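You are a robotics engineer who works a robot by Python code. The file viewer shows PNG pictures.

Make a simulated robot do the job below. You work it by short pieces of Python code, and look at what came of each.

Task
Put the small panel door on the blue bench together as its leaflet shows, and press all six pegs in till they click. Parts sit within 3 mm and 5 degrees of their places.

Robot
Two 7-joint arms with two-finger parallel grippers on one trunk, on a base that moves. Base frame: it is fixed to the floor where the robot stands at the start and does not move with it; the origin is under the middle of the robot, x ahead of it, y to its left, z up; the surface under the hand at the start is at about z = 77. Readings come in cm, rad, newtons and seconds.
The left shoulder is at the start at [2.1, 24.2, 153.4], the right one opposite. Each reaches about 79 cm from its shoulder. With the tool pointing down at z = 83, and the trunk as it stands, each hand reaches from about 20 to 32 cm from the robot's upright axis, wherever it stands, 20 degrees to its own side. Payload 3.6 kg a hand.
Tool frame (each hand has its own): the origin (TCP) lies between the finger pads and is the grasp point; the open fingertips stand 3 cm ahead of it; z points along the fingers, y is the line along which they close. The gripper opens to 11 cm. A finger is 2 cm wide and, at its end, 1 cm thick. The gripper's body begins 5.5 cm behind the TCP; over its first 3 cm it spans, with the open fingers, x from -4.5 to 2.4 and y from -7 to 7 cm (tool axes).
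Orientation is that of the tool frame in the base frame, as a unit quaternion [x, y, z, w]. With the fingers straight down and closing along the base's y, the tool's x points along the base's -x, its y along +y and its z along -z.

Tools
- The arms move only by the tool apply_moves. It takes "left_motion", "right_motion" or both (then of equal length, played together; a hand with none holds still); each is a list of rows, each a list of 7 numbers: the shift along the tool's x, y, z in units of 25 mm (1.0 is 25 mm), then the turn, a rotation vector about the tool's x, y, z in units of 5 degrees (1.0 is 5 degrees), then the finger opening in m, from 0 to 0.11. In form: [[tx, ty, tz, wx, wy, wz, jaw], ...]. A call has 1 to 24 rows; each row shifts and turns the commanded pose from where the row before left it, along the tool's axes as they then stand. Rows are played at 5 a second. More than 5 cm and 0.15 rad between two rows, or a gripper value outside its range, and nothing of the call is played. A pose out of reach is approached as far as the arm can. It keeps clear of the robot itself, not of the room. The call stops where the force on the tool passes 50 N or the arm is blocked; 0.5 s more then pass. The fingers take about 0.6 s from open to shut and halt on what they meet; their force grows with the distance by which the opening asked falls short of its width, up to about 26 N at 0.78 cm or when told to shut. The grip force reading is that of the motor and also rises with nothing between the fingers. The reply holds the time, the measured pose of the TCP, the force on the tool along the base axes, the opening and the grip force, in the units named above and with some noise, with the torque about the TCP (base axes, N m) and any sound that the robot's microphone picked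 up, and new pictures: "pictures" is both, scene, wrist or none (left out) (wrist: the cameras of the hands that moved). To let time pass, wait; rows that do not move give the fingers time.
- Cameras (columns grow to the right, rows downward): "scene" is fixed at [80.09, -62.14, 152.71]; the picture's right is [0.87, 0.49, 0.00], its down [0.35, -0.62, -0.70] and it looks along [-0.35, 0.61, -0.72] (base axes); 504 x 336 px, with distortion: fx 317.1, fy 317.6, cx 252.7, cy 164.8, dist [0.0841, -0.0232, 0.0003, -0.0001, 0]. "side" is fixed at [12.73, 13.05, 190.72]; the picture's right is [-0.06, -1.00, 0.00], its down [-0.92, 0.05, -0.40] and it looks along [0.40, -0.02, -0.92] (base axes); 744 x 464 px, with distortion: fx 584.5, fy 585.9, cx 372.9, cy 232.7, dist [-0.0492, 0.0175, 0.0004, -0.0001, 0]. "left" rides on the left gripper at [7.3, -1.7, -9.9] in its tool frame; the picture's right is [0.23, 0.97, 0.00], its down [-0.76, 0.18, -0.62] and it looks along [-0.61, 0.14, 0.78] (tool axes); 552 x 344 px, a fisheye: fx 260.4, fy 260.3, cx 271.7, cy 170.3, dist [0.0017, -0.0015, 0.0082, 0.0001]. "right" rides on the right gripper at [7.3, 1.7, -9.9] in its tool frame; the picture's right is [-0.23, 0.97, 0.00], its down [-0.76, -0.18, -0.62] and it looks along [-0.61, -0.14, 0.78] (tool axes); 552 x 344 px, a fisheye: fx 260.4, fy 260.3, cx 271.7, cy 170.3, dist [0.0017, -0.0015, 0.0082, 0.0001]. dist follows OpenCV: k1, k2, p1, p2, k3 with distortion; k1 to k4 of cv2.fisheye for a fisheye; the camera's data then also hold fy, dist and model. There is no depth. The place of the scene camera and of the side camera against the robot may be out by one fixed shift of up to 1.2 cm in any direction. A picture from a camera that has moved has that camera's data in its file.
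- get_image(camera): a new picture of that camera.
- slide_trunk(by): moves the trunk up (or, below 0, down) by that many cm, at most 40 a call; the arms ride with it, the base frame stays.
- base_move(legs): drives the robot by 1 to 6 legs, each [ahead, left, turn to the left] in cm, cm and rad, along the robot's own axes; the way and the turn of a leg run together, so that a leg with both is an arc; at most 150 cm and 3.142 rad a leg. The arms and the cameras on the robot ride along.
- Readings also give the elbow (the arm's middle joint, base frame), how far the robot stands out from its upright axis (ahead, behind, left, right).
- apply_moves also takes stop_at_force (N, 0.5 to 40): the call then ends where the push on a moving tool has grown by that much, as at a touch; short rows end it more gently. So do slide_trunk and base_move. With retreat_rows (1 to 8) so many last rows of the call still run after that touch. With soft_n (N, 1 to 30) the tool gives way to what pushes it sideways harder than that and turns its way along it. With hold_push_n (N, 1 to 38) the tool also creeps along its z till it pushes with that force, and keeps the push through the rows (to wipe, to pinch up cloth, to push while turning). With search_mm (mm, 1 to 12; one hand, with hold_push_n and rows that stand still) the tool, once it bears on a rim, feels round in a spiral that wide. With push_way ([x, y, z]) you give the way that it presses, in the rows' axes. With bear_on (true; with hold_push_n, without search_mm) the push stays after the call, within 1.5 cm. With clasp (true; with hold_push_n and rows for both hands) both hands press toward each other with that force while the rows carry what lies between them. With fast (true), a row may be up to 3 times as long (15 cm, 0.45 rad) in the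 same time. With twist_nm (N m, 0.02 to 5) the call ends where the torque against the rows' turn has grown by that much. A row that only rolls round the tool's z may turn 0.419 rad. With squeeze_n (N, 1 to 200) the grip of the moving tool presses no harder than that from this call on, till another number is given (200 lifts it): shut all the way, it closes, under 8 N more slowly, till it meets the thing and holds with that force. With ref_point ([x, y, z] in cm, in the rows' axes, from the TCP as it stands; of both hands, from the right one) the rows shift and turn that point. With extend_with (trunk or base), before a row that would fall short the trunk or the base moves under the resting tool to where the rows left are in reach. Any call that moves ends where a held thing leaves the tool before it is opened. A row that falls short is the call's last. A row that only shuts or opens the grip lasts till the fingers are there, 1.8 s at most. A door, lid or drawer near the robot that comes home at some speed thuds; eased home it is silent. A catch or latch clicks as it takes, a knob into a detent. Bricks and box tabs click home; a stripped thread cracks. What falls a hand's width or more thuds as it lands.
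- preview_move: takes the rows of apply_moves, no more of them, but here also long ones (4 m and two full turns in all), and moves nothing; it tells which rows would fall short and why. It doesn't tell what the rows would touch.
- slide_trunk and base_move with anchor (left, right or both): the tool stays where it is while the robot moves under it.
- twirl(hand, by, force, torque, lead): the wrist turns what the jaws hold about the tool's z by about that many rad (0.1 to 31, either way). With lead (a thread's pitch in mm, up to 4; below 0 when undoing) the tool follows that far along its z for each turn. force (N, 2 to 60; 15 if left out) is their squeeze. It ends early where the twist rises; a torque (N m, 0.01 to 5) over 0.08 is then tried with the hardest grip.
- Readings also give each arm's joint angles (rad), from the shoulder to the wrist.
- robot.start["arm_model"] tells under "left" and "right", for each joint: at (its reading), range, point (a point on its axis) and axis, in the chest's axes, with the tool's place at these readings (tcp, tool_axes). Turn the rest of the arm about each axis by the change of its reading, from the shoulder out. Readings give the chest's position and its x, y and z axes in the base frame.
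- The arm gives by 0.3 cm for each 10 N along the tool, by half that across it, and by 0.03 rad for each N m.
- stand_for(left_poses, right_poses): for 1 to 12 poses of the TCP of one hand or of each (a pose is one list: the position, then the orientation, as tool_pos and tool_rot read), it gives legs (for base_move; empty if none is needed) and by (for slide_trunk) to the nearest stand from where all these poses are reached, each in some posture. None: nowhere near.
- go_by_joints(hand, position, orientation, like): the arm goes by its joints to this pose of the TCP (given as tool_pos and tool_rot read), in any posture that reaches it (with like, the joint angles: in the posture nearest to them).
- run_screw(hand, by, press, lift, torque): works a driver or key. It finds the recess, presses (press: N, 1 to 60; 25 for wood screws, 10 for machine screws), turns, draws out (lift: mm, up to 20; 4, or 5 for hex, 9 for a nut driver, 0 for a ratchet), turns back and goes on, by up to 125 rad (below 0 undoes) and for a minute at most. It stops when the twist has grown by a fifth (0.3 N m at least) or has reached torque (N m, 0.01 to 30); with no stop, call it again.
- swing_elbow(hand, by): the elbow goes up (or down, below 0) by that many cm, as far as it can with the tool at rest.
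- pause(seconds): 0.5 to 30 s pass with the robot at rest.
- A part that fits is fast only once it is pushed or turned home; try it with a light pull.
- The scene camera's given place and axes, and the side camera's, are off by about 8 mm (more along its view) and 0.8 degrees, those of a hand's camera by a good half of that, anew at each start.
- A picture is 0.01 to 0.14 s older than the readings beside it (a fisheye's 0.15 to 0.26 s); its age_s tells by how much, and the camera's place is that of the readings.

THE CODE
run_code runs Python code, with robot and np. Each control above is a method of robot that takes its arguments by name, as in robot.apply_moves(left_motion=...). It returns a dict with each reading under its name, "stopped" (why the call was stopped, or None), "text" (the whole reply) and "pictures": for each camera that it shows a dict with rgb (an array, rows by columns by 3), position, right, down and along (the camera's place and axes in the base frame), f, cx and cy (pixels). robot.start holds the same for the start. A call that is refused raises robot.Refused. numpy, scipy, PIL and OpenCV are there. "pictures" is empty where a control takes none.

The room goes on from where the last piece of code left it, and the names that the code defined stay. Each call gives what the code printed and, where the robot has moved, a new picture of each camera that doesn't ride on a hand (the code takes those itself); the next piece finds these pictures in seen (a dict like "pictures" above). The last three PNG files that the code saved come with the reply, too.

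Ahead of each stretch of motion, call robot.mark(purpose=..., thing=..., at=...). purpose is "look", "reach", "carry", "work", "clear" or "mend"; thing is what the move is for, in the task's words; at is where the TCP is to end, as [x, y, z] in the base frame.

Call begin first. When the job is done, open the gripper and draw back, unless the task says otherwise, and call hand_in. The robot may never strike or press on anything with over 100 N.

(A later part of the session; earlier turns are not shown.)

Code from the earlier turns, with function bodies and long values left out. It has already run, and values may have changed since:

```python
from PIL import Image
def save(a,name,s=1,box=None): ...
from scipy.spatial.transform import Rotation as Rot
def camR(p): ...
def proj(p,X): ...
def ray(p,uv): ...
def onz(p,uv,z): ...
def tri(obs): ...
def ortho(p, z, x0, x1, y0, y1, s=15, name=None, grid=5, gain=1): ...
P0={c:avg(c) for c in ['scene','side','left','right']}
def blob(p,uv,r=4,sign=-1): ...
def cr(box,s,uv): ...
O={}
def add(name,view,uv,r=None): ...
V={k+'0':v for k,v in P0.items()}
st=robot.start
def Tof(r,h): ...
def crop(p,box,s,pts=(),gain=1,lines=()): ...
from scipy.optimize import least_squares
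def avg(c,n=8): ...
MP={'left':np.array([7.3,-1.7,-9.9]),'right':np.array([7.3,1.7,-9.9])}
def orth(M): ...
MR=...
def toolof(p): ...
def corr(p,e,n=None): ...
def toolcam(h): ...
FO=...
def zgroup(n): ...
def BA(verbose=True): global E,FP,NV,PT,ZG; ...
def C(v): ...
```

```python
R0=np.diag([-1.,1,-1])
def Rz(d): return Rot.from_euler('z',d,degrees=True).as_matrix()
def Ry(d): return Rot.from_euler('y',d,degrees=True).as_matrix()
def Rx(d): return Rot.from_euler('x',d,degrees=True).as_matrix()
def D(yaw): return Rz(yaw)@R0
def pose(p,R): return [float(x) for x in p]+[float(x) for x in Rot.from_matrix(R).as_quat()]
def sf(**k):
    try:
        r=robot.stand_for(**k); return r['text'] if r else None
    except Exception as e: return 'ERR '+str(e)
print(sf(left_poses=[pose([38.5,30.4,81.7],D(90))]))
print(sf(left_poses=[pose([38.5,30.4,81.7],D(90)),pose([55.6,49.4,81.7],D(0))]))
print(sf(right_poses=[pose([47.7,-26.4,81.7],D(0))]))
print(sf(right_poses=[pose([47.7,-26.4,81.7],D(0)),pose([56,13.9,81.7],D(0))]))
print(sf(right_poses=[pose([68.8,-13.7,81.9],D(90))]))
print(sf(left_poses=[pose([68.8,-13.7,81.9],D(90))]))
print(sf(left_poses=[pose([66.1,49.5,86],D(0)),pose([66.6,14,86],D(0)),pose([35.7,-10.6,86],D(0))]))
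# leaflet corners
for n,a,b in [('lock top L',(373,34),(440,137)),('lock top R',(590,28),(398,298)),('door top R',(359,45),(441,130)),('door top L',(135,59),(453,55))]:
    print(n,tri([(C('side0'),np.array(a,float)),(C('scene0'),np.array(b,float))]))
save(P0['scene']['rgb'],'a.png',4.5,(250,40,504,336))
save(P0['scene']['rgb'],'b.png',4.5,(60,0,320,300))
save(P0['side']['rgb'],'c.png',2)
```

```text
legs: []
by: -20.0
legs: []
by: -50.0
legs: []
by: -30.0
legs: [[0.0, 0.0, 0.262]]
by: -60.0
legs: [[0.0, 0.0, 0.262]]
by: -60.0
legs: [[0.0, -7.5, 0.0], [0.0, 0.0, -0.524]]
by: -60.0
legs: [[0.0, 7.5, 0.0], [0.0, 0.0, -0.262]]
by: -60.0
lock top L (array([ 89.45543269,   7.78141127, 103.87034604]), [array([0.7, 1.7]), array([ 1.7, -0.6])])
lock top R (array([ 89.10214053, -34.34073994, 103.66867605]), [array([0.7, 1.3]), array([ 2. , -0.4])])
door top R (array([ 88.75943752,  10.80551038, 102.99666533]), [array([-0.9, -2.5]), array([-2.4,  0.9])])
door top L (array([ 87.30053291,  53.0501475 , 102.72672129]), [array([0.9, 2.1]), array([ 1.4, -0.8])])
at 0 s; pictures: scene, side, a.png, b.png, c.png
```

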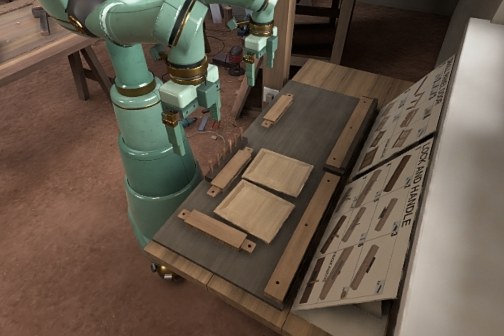

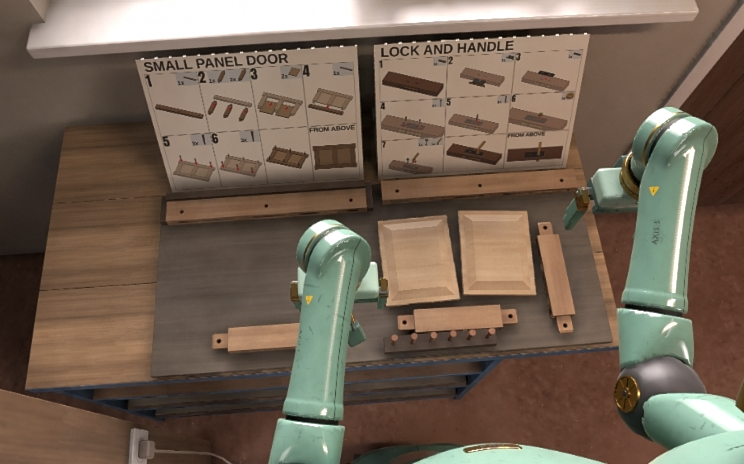

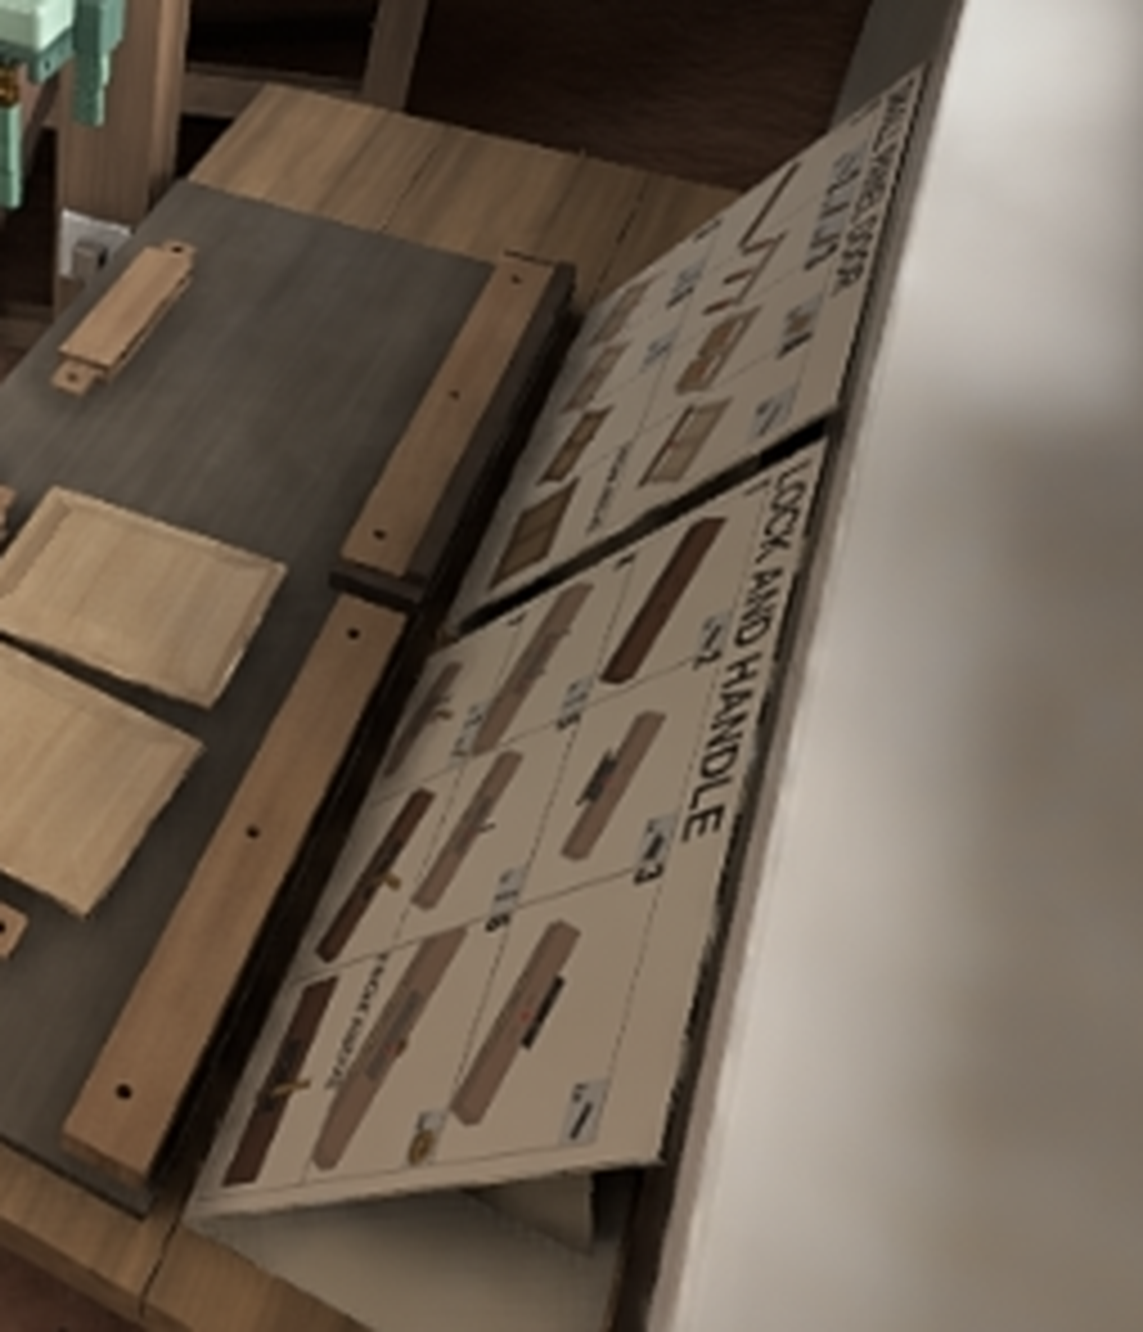

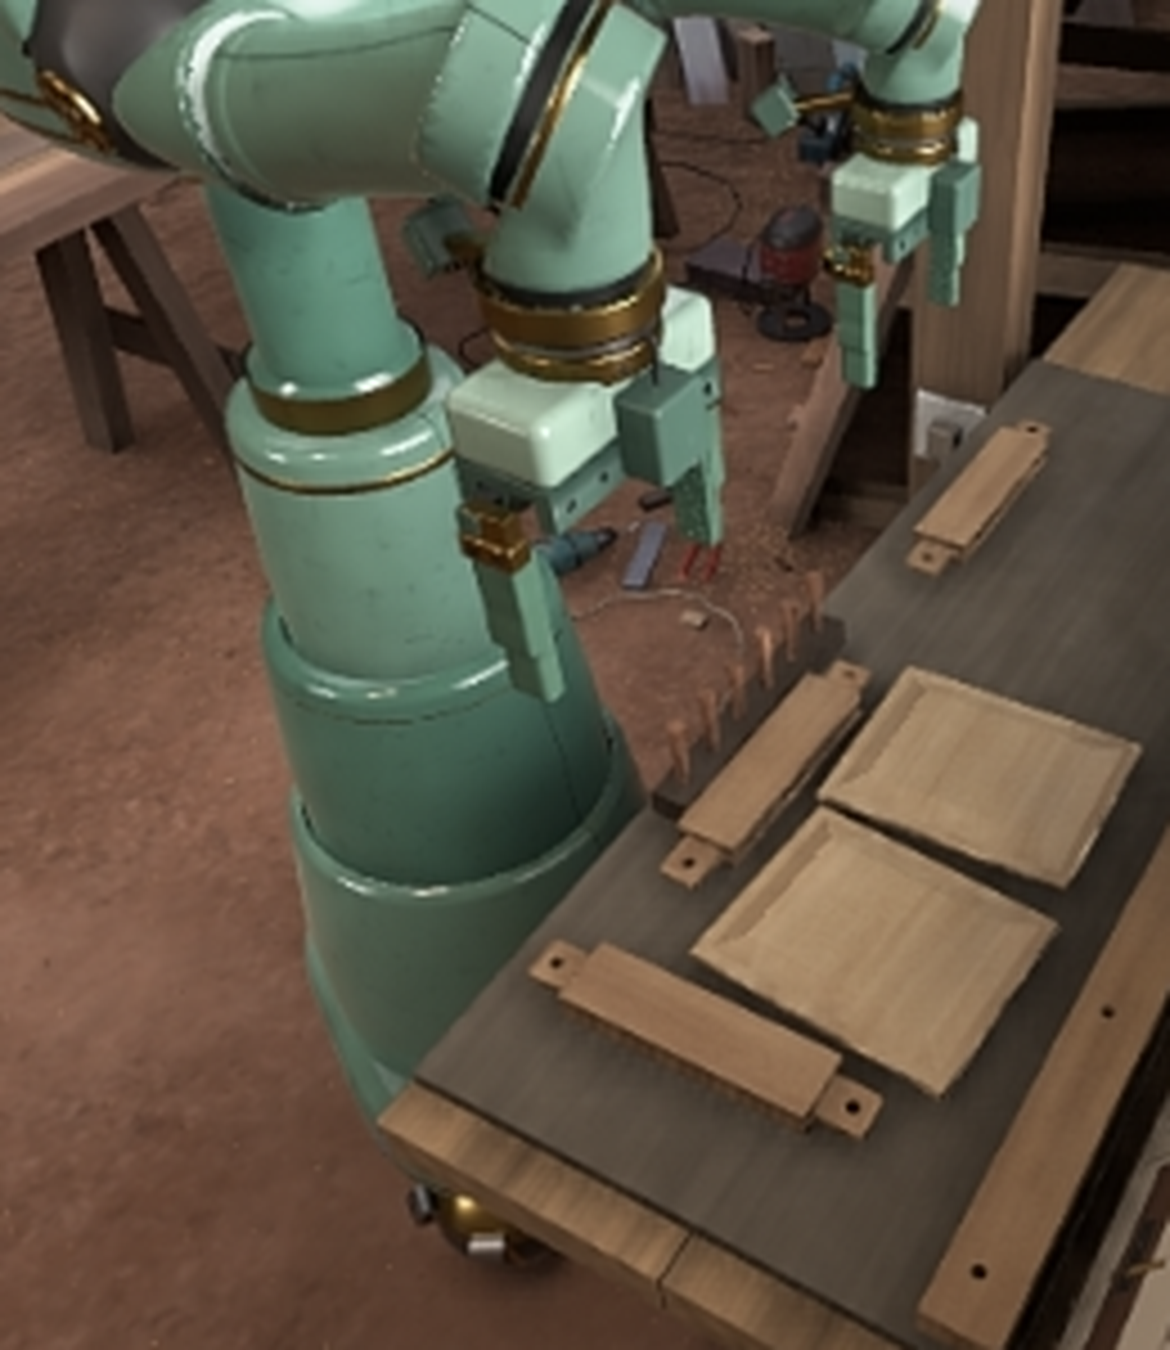

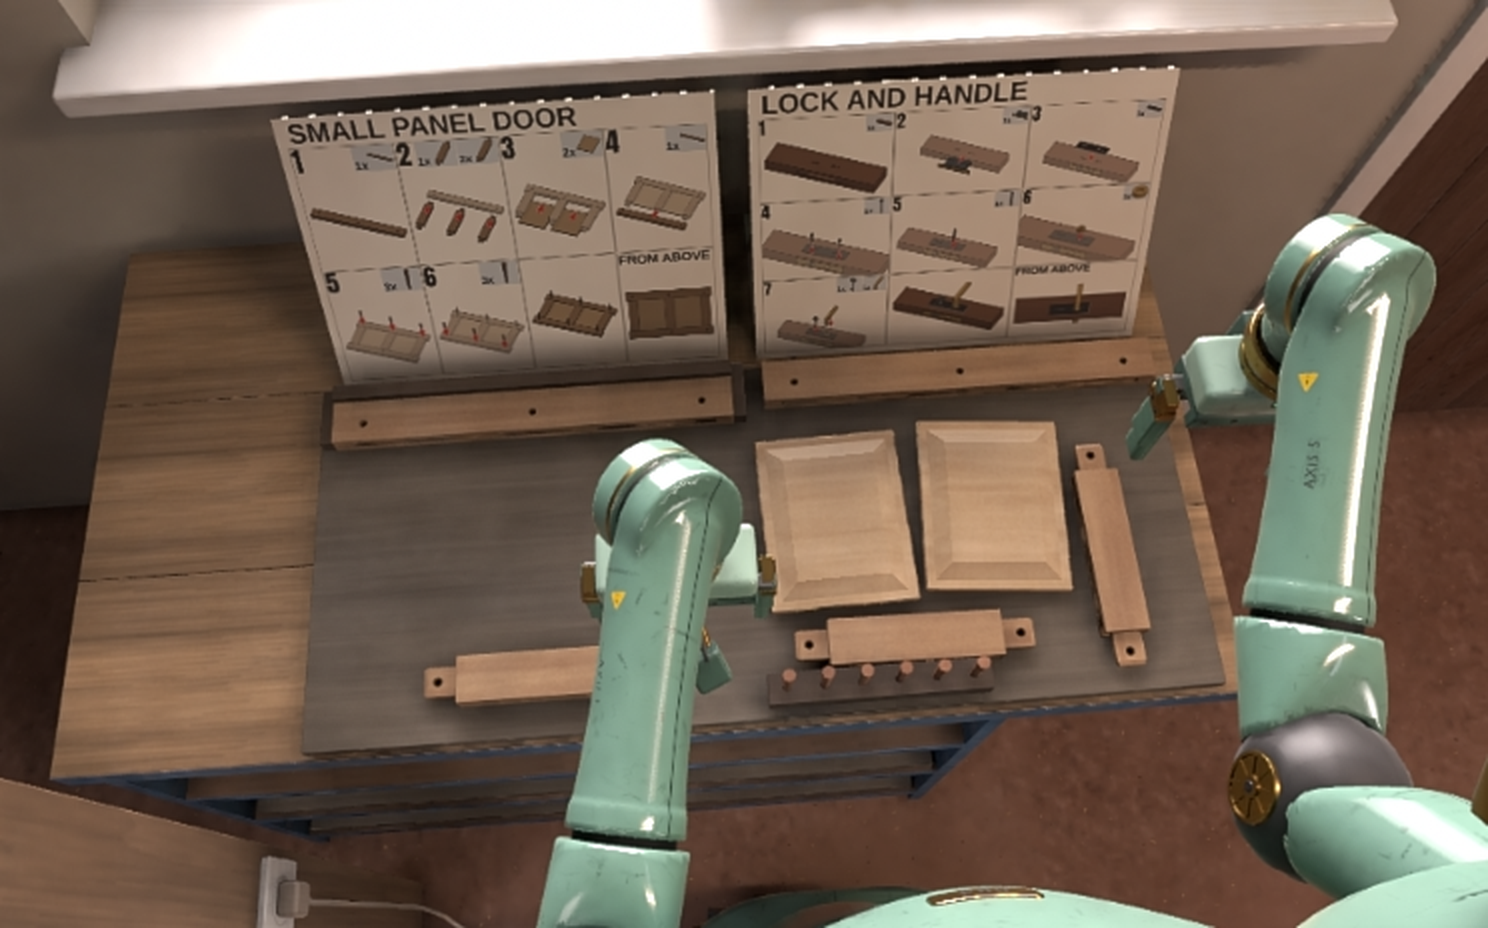

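```python
print(tri([(C('side0'),np.array([146.,449.])),(C('scene0'),np.array([270.,96.]))]))
a=crop(P0['side'],(0,370,260,464),5,gain=1.5); b=crop(P0['scene'],(180,0,440,150),5,gain=1.7)
Image.fromarray(np.vstack([a,b])).save('a.png')
AM=st['arm_model']
def fk(h,q,full=False):
    m=AM[h]; R=np.eye(3); t=np.zeros(3); ax=[];pt=[]
    for i in range(7):
        a=np.array(m['axis'][i]); a=a/np.linalg.norm(a); p=np.array(m['point'][i])
        ax.append(R@a); pt.append(R@p+t)
        th=q[i]-m['at'][i]; K=np.array([[0,-a[2],a[1]],[a[2],0,-a[0]],[-a[1],a[0],0]])
        Ri=np.eye(3)+np.sin(th)*K+(1-np.cos(th))*K@K
        t=R@(p-Ri@p)+t; R=R@Ri
    P=R@np.array(m['tcp'])+t; Rt=R@np.array(m['tool_axes']).T
    return (P,Rt,np.array(ax),np.array(pt)) if full else (P,Rt)
def ik(h,P,R,stand,q0,iters=120):
    x,y,hd,zc=stand; Rc=Rz(hd); Pc=Rc.T@(np.array(P,float)-[x,y,zc]); Rg=Rc.T@R
    lo,hi=np.array(AM[h]['range']).T; q=np.array(q0,float); mid=(lo+hi)/2
    for it in range(iters):
        p,Rt,ax,pt=fk(h,q,True); e=np.r_[(Pc-p)/30,Rot.from_matrix(Rg@Rt.T).as_rotvec()]
        if np.linalg.norm(e)<3e-4 and it>8: break
        J=np.vstack([np.cross(ax,p-pt).T/30,ax.T]); Ji=J.T@np.linalg.inv(J@J.T+0.002*np.eye(6))
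        g=0.3*(np.clip(lo+0.4-q,0,None)-np.clip(q-hi+0.4,0,None))*(it<30)
        dq=Ji@e+(np.eye(7)-np.linalg.pinv(J)@J)@g; dq*=min(1,0.3/max(np.abs(dq).max(),1e-9)); q=np.clip(q+dq,lo+0.02,hi-0.02)
    p,Rt,ax,pt=fk(h,q,True)
    return q,np.linalg.norm(Pc-p)+30*np.linalg.norm(Rot.from_matrix(Rg@Rt.T).as_rotvec()),Rc@pt[3]+[x,y,zc]
Q0={h:np.array(AM[h]['at']) for h in AM}
for zc in (125,115,105,95):
  for h,P,yaw,s in [('left',[38.5,30.4,81.7],90,(0,0,0)),('left',[55.6,49.4,81.7],0,(0,0,0)),('right',[47.7,-26.4,81.7],0,(0,0,0)),('right',[56,13.9,81.7],0,(0,5,20))]:
    q,e,el=ik(h,P,D(yaw),(*s,zc),Q0[h]); print(zc,h,P,q.round(2),round(e,2),el.round(1))
```

```text
(array([20.53957131, 59.64057985, 62.41623457]), [array([-0.5, -0.7]), array([-0.3,  0.1])])
125 left [38.5, 30.4, 81.7] [ 0.26 -0.22  0.43  1.68  0.53 -2.31  1.95] 0.01 [12.5 18.5 96.1]
125 left [55.6, 49.4, 81.7] [ 1.12  0.42 -0.16  0.05  0.71 -1.38 -0.04] 5.05 [ 29.   36.5 115.1]
125 right [47.7, -26.4, 81.7] [ 0.5  -0.11  0.24  1.26  2.19  2.14  2.21] 0.0 [ 19.2 -21.4  99. ]
125 right [56, 13.9, 81.7] [ 1.07 -0.33  0.99  0.28  1.67  1.45  2.98] 6.2 [ 33.1  -0.2 111.9]
115 left [38.5, 30.4, 81.7] [ 0.46 -0.38  0.57  1.9   0.6  -2.79  2.07] 0.21 [17.4 14.  89.7]
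115 left [55.6, 49.4, 81.7] [ 1.23  0.43 -0.09  0.15  0.74 -1.68  0.09] 0.84 [ 29.7  37.1 108.3]
115 right [47.7, -26.4, 81.7] [ 0.58 -0.14  0.24  1.5   1.69  2.73  1.71] 0.01 [ 21.2 -20.4  90.6]
115 right [56, 13.9, 81.7] [ 0.9  -0.32  0.16  0.84  2.07  2.15  2.85] 0.0 [30.4  0.4 98.8]
105 left [38.5, 30.4, 81.7] [ 0.85 -0.38  0.8   2.04  0.18 -2.84  1.79] 15.74 [25.6 14.5 86.8]
105 left [55.6, 49.4, 81.7] [ 1.21  0.45  0.01  0.53  0.93 -2.21  0.38] 0.0 [29.2 37.8 97.8]
105 right [47.7, -26.4, 81.7] [ 0.89 -0.38  0.65  1.61  0.93  2.84  1.16] 7.5 [ 26.5 -14.2  88.3]
105 right [56, 13.9, 81.7] [ 1.   -0.28  0.    0.99  1.84  2.68  2.52] 0.0 [32.4  0.1 91.2]
95 left [38.5, 30.4, 81.7] [ 1.21 -0.38  0.92  2.05 -0.19 -2.84  1.61] 20.37 [30.5 14.7 86.2]
95 left [55.6, 49.4, 81.7] [ 1.41  0.4   0.22  0.51  0.81 -2.49  0.5 ] 0.0 [30.6 36.8 93.4]
95 right [47.7, -26.4, 81.7] [ 1.25 -0.38  0.89  1.65  0.51  2.84  0.95] 18.04 [ 30.8 -14.7  87.3]
95 right [56, 13.9, 81.7] [ 1.26 -0.38  0.63  1.07  0.91  2.84  1.98] 18.31 [33.8  2.3 88.3]
at 0 s; pictures: a.png
```

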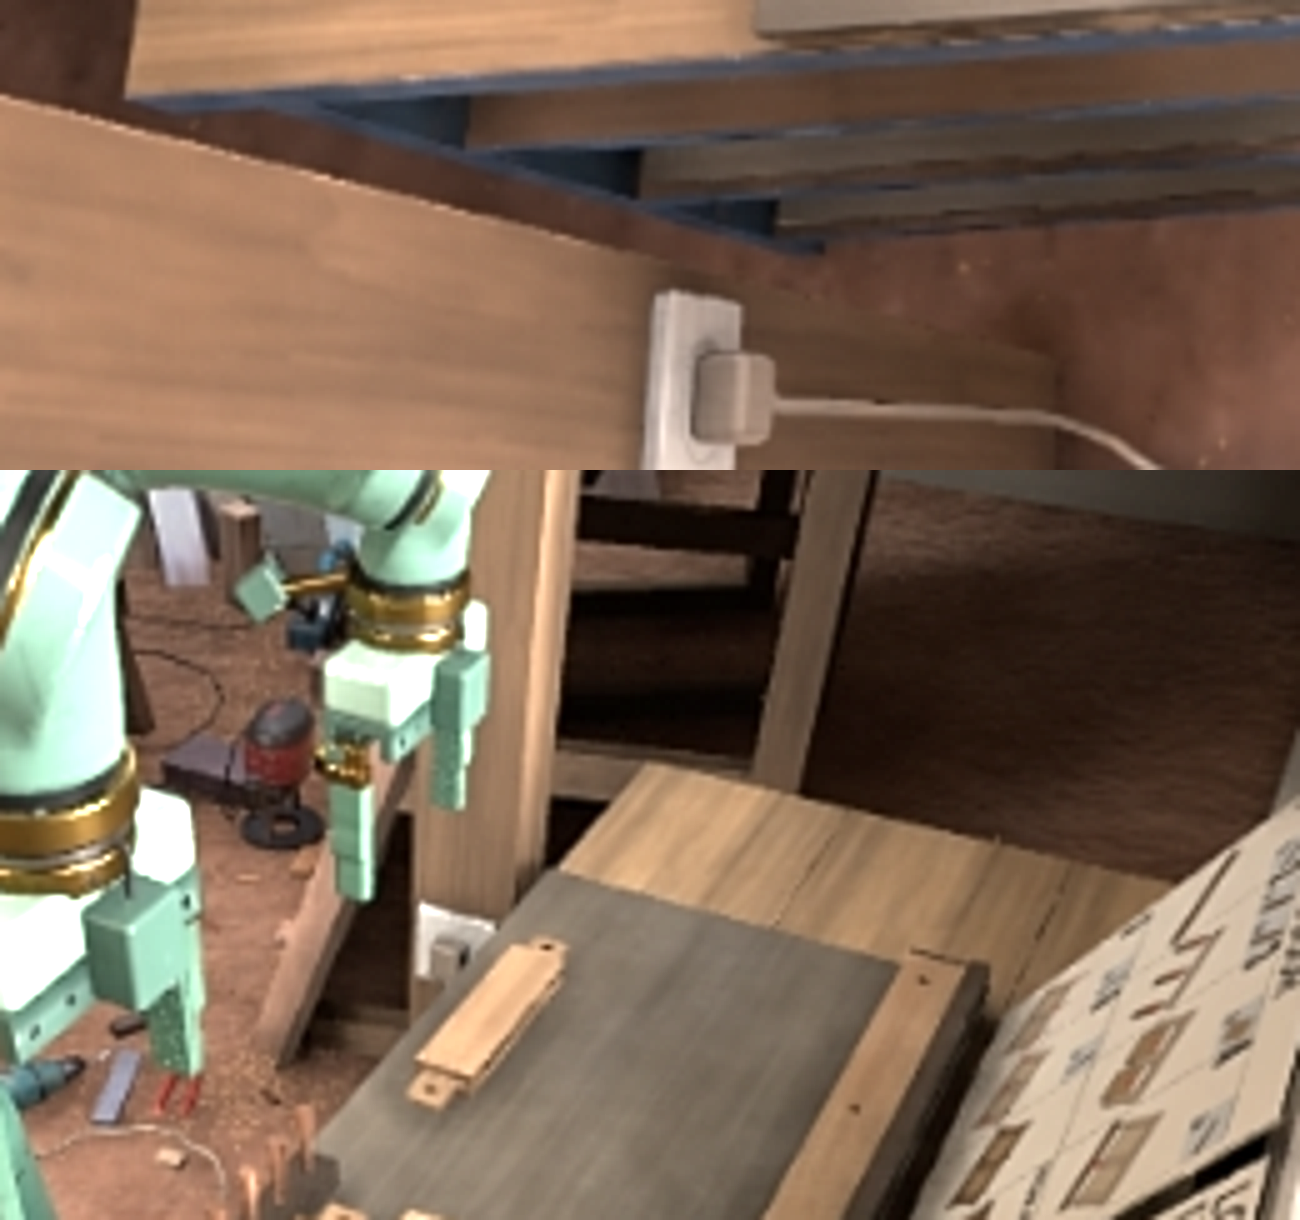

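```python
LOG=[st]; last=st
def show(r,hs=('left','right')):
    print('t',r['time'],'stopped:',r['stopped'],'| base',r['robot x, y, heading'],'chest z',r['chest position'][2])
    for h in hs:
        p,R=Tof(r,h); M=R@R0; 
        pf,Rf=fkw(r,h)
        print(' ',h,p,'fk',pf.round(2),'ypr',Rot.from_matrix(M).as_euler('ZYX',degrees=True).round(1),'F',r[h+'_contact_force'],'T',r[h+'_ft_torque'],'open',r[h+'_opening'],r[h+'_grasp_force'],'q',r[h+'_joint angles'],'elb',r[h+'_elbow'])
    for k in r:
        if k not in st: print('  ',k,':',r[k])
def fkw(r,h):
    p,R=fk(h,r[h+'_joint angles']); A=orth(np.array(r['chest axes']).T); return A@p+r['chest position'],A@orth(R)
def do(fn,hs=('left','right'),**k):
    global last
    r=getattr(robot,fn)(**k); last=r; LOG.append(r); show(r,hs); return r
robot.mark(purpose='reach',thing='end rails',at=[45.7,-24.9,94])
r=do('slide_trunk',by=-20,anchor='left')
print(r['text'])
for h in MP:
    V[h+'1']=avg(h,6); t,R=toolof(V[h+'1']); print(h,t.round(2),Rot.from_matrix(R@R0).as_euler('ZYX',degrees=True).round(2))
p=avg('side',1); print(p['position'])
save(V['right1']['rgb'],'a.png',2.7)
```

```text
t 0.8 stopped: None | base [-0.18, -0.12, -0.005] chest z 152.54
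  left [ 37.94  15.97 104.42] fk [ 37.96  15.98 104.37] ypr [0. 0. 0.] F [0.3, 0.2, 0.4] T [0.0, 0.0, 0.02] open 10.98 0.1 q [0.147, -0.096, -0.154, 1.553, 0.653, -2.114, 0.883] elb [9.27, 20.52, 122.32]
  right [ 45.7  -24.85 113.06] fk [ 45.74 -24.88 113.16] ypr [-0.1 -0.  -0.1] F [-0.6, 0.5, -0.1] T [0.02, -0.01, 0.0] open 11.0 0.1 q [0.454, -0.194, 0.253, 1.487, 1.937, 2.398, 1.99] elb [18.34, -18.78, 125.97]
   left hand out of reach, approached as far as the arm can : row 1
time: 0.8
left_tool_pos: [37.94, 15.97, 104.42]
left_tool_rot: [0.0, 1.0, 0.0, 0.0]
left_contact_force: [0.3, 0.2, 0.4]
left_ft_torque: [0.0, 0.0, 0.02]
left_opening: 10.98
left_grasp_force: 0.1
left_joint angles: [0.147, -0.096, -0.154, 1.553, 0.653, -2.114, 0.883]
left_elbow: [9.27, 20.52, 122.32]
left hand out of reach, approached as far as the arm can: row 1
right_tool_pos: [45.7, -24.85, 113.06]
right_tool_rot: [0.001, 1.0, -0.001, 0.0]
right_contact_force: [-0.6, 0.5, -0.1]
right_ft_torque: [0.02, -0.01, 0.0]
right_opening: 11.0
right_grasp_force: 0.1
right_joint angles: [0.454, -0.194, 0.253, 1.487, 1.937, 2.398, 1.99]
right_elbow: [18.34, -18.78, 125.97]
trunk travel left (down, up): [-63.9, 12.4]
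robot x, y, heading: [-0.18, -0.12, -0.005]
stands out: [51.4, 27.0, 30.0, 31.9]
chest position: [0.18, -0.03, 152.54]
chest axes: [[1.0, 0.0, -0.004], [0.0, 1.0, 0.0001], [0.004, -0.0001, 1.0]]
left [ 37.84  16.11 104.2 ] [ 0.01  0.02 -0.03]
right [ 45.57 -24.72 113.09] [-0.05 -0.01  0.03]
[ 12.73  13.05 190.72]
at 1 s; pictures: scene, side, a.png
```

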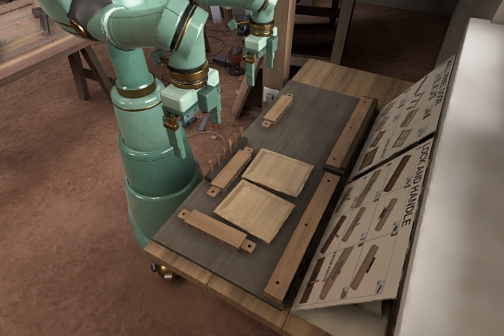

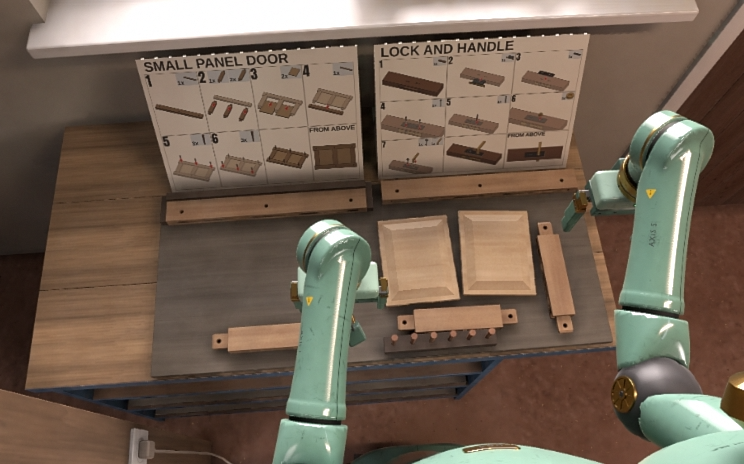

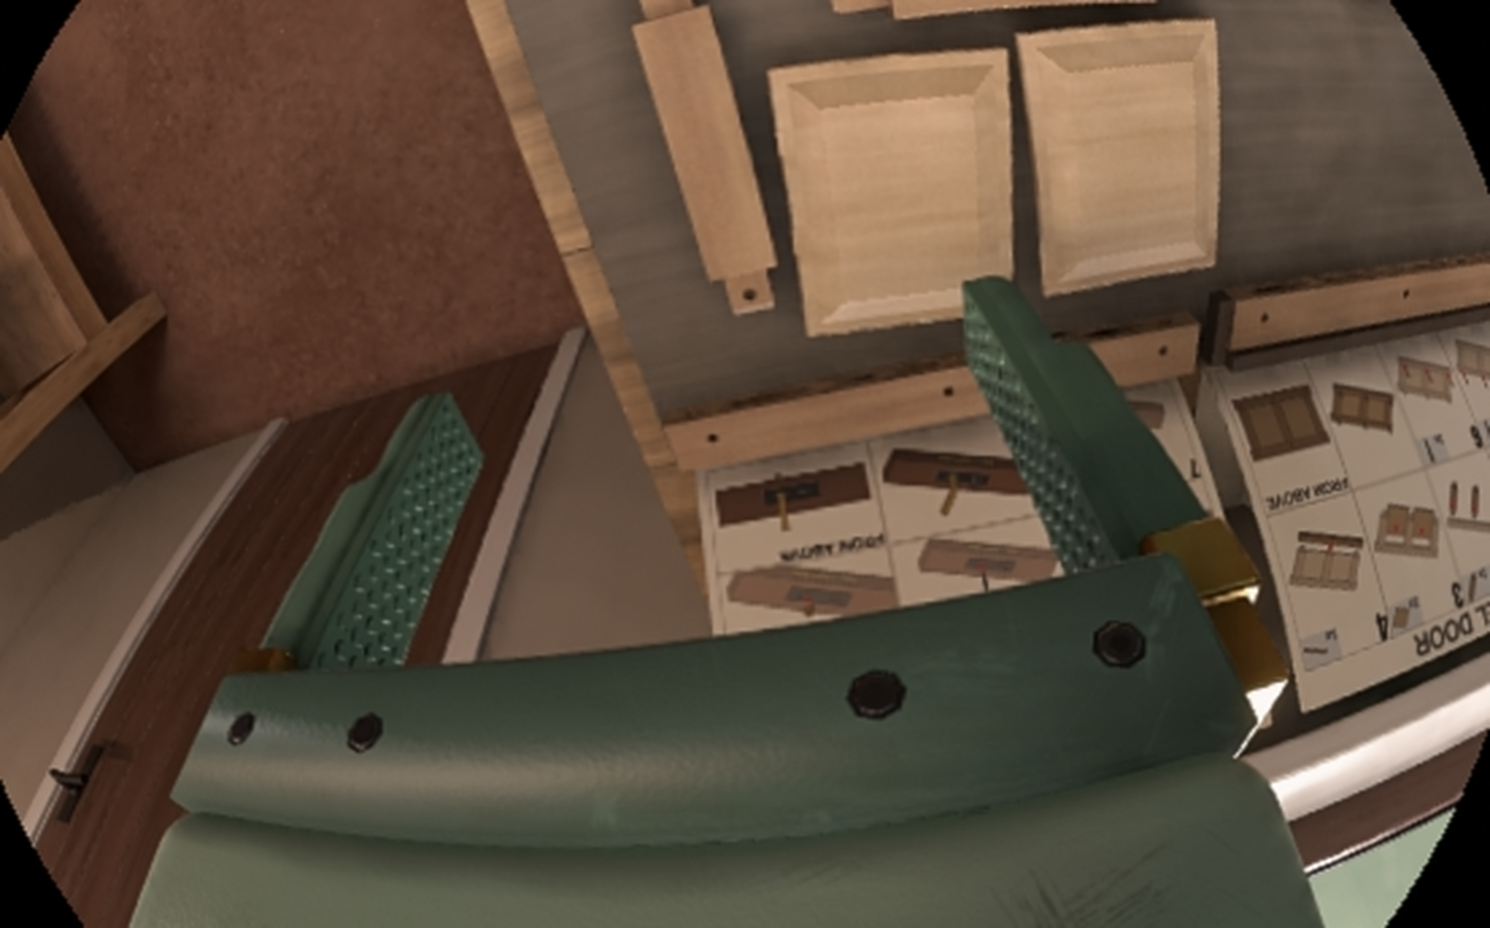

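```python
from scipy.ndimage import gaussian_filter1d
def est(h,r=None):
    r=r or last; p,R=Tof(r,h); pf,Rf=fkw(r,h)
    return p,Rot.from_matrix([R,Rf]).mean([0.5,0.5]).as_matrix()
CMD={h:(est(h)[0],D(0)) for h in MP}; JAW={'left':11.,'right':11.}
def dense(T0,j0,wps,blend=3.0):
    # wps: list of (pos,R,jaw or None); returns finely sampled, corner-rounded path
    ps=[T0[0]];qs=[Rot.from_matrix(T0[1]).as_quat()];js=[j0]; p0,Rp,jp=np.array(T0[0],float),T0[1],j0
    for w in wps:
        p1=np.array(w[0],float); R1=Rp if len(w)<2 or w[1] is None else w[1]; j1=jp if len(w)<3 or w[2] is None else w[2]
        rv=Rot.from_matrix(Rp.T@R1).as_rotvec(); L=max(np.linalg.norm(p1-p0),np.linalg.norm(rv)*32,0.2); n=int(np.ceil(L/0.1))
        s=np.arange(1,n+1)/n
        ps+=list(p0+s[:,None]*(p1-p0)); qs+=list((Rot.from_matrix(Rp)*Rot.from_rotvec(s[:,None]*rv)).as_quat()); js+=list(jp+s*(j1-jp))
        p0,Rp,jp=p1,R1,j1
    ps=np.array(ps); qs=np.array(qs)
    for i in range(1,len(qs)):
        if qs[i]@qs[i-1]<0: qs[i]*=-1
    if blend and len(wps)>1:
        sg=blend/0.1/2; n=min(int(4*sg)+1,len(ps)-1)
        sm=lambda a: gaussian_filter1d(np.pad(a,((n,n),(0,0)),mode='reflect',reflect_type='odd'),sg,axis=0,radius=n)[n:-n]
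        ps=sm(ps); qs=sm(qs)
    return ps,qs,np.array(js)
def prof(n):
    v=np.minimum(np.minimum(np.arange(1,n+1),np.arange(n,0,-1))/2.5,1); return np.cumsum(v)/v.sum()
def torows(T0,poses,jaws):
    rows=[];p,R=T0
    for (p1,R1),j in zip(poses,jaws):
        rows.append([*map(float,R.T@(p1-p)/2.5),*map(float,np.degrees(Rot.from_matrix(R.T@R1).as_rotvec())/5),float(np.clip(j/100,0,0.11))]); p,R=p1,R1
    return rows
def plan(step=4.2,blend=3.0,n=None,still=0,**W):
    Dn={h:dense(CMD[h],JAW[h],w,blend) for h,w in W.items()}
    L=max((len(d[0])-1)*0.1 for d in Dn.values())
    if n is None:
        n=1
        while np.diff(np.r_[0,prof(n)]).max()*L>step: n+=1
    out={}
    for h,(ps,qs,js) in Dn.items():
        s=np.r_[prof(n),np.ones(still)]*(len(ps)-1); I=lambda a:np.array([np.interp(s,np.arange(len(a)),a[:,k]) for k in range(a.shape[1])]).T
        poses=list(zip(I(ps),Rot.from_quat(I(qs)).as_matrix())); j=I(js[:,None])[:,0]
        out[h]=(torows(CMD[h],poses,j),poses,j)
    return out
def pv(**k):
    pl=plan(**k); print('rows',len(list(pl.values())[0][0])); r=robot.preview_move(**{h+'_motion':v[0] for h,v in pl.items()}); print(r['text']); return r
def mv(step=4.2,blend=3.0,n=None,still=0,left=None,right=None,**kw):
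    W={h:w for h,w in (('left',left),('right',right)) if w is not None}
    pl=plan(step,blend,n,still,**W); N=len(list(pl.values())[0][0])
    for a in range(0,N,24):
        r=do('apply_moves',hs=tuple(W),**{h+'_motion':v[0][a:a+24] for h,v in pl.items()},**kw)
        short=any('out of reach' in k or 'short' in k for k in r)
        for h,v in pl.items():
            b=min(a+24,N)-1
            CMD[h]=v[1][b]; JAW[h]=v[2][b]
            if r['stopped'] or short: CMD[h]=(est(h)[0],v[1][b][1] if np.linalg.norm(Rot.from_matrix(est(h)[1].T@v[1][b][1]).as_rotvec())<0.03 else est(h)[1])
            print('   ',h,'cmd',CMD[h][0].round(2),'read-cmd',(est(h)[0]-CMD[h][0]).round(2))
        if r['stopped'] or short: break
    return r
pv(left=[([38.5,30.4,104.4],D(90.8),7)],right=[([47.7,-26.4,113],D(0.8),6)])
```

```text
rows 14
every row is in reach
at 1 s; pictures: scene, side
```

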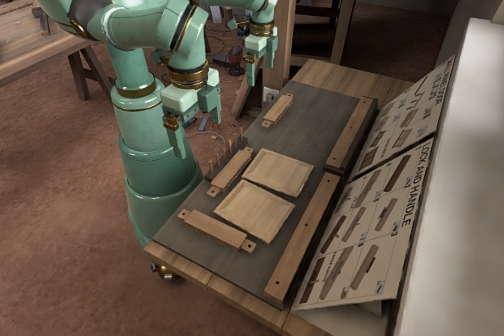

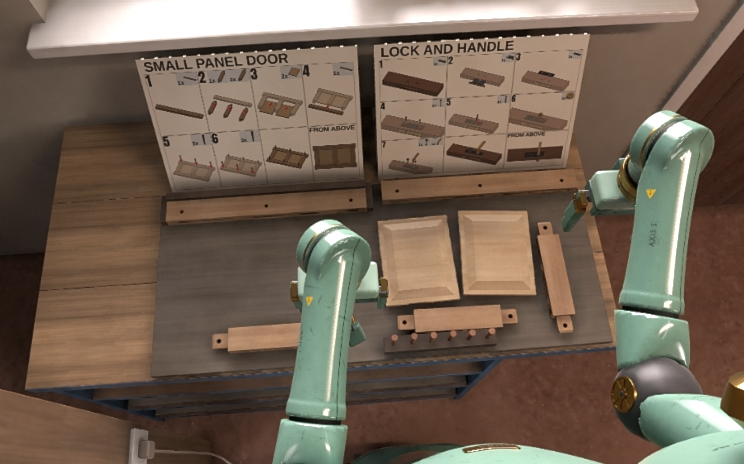

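```python
SAMP=[]
def snap(tag,hs=('left','right'),n=5):
    for h in hs:
        p=avg(h,n); t,R=toolof(p); pr,Rr=Tof(last,h); pf,Rf=fkw(last,h)
        SAMP.append((h,t,R,pr,Rr,pf,Rf,CMD[h]))
        e=lambda M:Rot.from_matrix(M@R0).as_euler('ZYX',degrees=True).round(2)
        print(h+tag,'cam',t.round(2),e(R),'read',pr,e(Rr),'fk',pf.round(2),e(Rf))
        p['raw']=(t,R); p['tool']=((pr+pf)/2,Rot.from_matrix([R,Rr,Rf]).mean().as_matrix()); p['open']=last[h+'_opening']
        t,R=p['tool']; p['position']=t+R@MP[h]; p['right'],p['down'],p['along']=MR[h]@R.T
        V[h+tag]=p
robot.mark(purpose='reach',thing='end rails',at=[38.5,30.4,81.7])
mv(left=[([38.5,30.4,104.4],D(90.8),6.6)],right=[([47.7,-26.4,104.4],D(0.8),5.6)])
snap('2')
do('slide_trunk',by=-14)
for h in MP: CMD[h]=(CMD[h][0]+[0,0,-14],CMD[h][1])
snap('3')
Image.fromarray(np.vstack([crop(V[v],(0,0,552,260),2.6) for v in('left2','left3')])).save('a.png')
Image.fromarray(np.vstack([crop(V[v],(0,0,552,260),2.6) for v in('right2','right3')])).save('b.png')
```

```text
t 4.1 stopped: None | base [-0.18, -0.12, -0.005] chest z 152.58
  left [ 38.42  30.31 104.47] fk [ 38.41  30.3  104.35] ypr [91.   0.2  0.2] F [-0.3, -0.1, -0.4] T [-0.01, 0.01, 0.05] open 6.59 0.1 q [0.202, -0.124, 0.342, 1.548, 0.532, -2.094, 1.962] elb [10.96, 20.93, 122.73]
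  right [ 47.71 -26.47 104.52] fk [ 47.7  -26.58 104.37] ypr [0.8 0.  0. ] F [0.3, -0.9, 0.3] T [0.01, -0.02, -0.04] open 5.73 0.1 q [0.525, -0.182, 0.415, 1.101, 2.197, 1.862, 2.258] elb [19.58, -19.65, 127.3]
   left joints allow a turn about the tool's z of : [5.585, 0.0]
   right joints allow a turn about the tool's z of : [0.698, -5.585]
    left cmd [ 38.5  30.4 104.4] read-cmd [-0.08 -0.09  0.07]
    right cmd [ 47.7 -26.4 104.4] read-cmd [ 0.01 -0.07  0.12]
left2 cam [ 38.36  30.43 104.39] [9.085e+01 2.100e-01 3.000e-02] read [ 38.42  30.31 104.47] [90.97  0.16  0.16] fk [ 38.41  30.3  104.35] [9.093e+01 1.000e-01 8.000e-02]
right2 cam [ 47.52 -26.52 104.24] [ 0.83  0.08 -0.08] read [ 47.71 -26.47 104.52] [0.8 0.  0. ] fk [ 47.7  -26.58 104.37] [ 0.95  0.08 -0.03]
t 6.3 stopped: None | base [-0.18, -0.12, -0.005] chest z 138.51
  left [38.54 30.39 90.54] fk [38.53 30.34 90.39] ypr [90.6  0.1  0.1] F [-0.4, -1.2, -1.0] T [-0.02, 0.01, -0.02] open 6.59 0.0 q [0.201, -0.126, 0.339, 1.585, 0.55, -2.112, 1.967] elb [11.25, 21.26, 108.54]
  right [ 47.82 -26.37  90.44] fk [ 47.79 -26.53  90.54] ypr [0.9 0.  0. ] F [0.9, 0.5, -0.9] T [-0.02, 0.02, 0.01] open 5.73 0.0 q [0.513, -0.183, 0.391, 1.164, 2.196, 1.904, 2.239] elb [19.65, -19.56, 112.34]
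left3 cam [38.47 30.54 90.27] [ 9.072e+01  1.400e-01 -2.000e-02] read [38.54 30.39 90.54] [9.065e+01 8.000e-02 8.000e-02] fk [38.53 30.34 90.39] [9.075e+01 1.600e-01 1.000e-02]
right3 cam [ 47.82 -26.3   90.47] [ 0.75  0.05 -0.02] read [ 47.82 -26.37  90.44] [0.92 0.   0.  ] fk [ 47.79 -26.53  90.54] [ 0.83 -0.   -0.03]
at 6 s; pictures: scene, side, a.png, b.png
```

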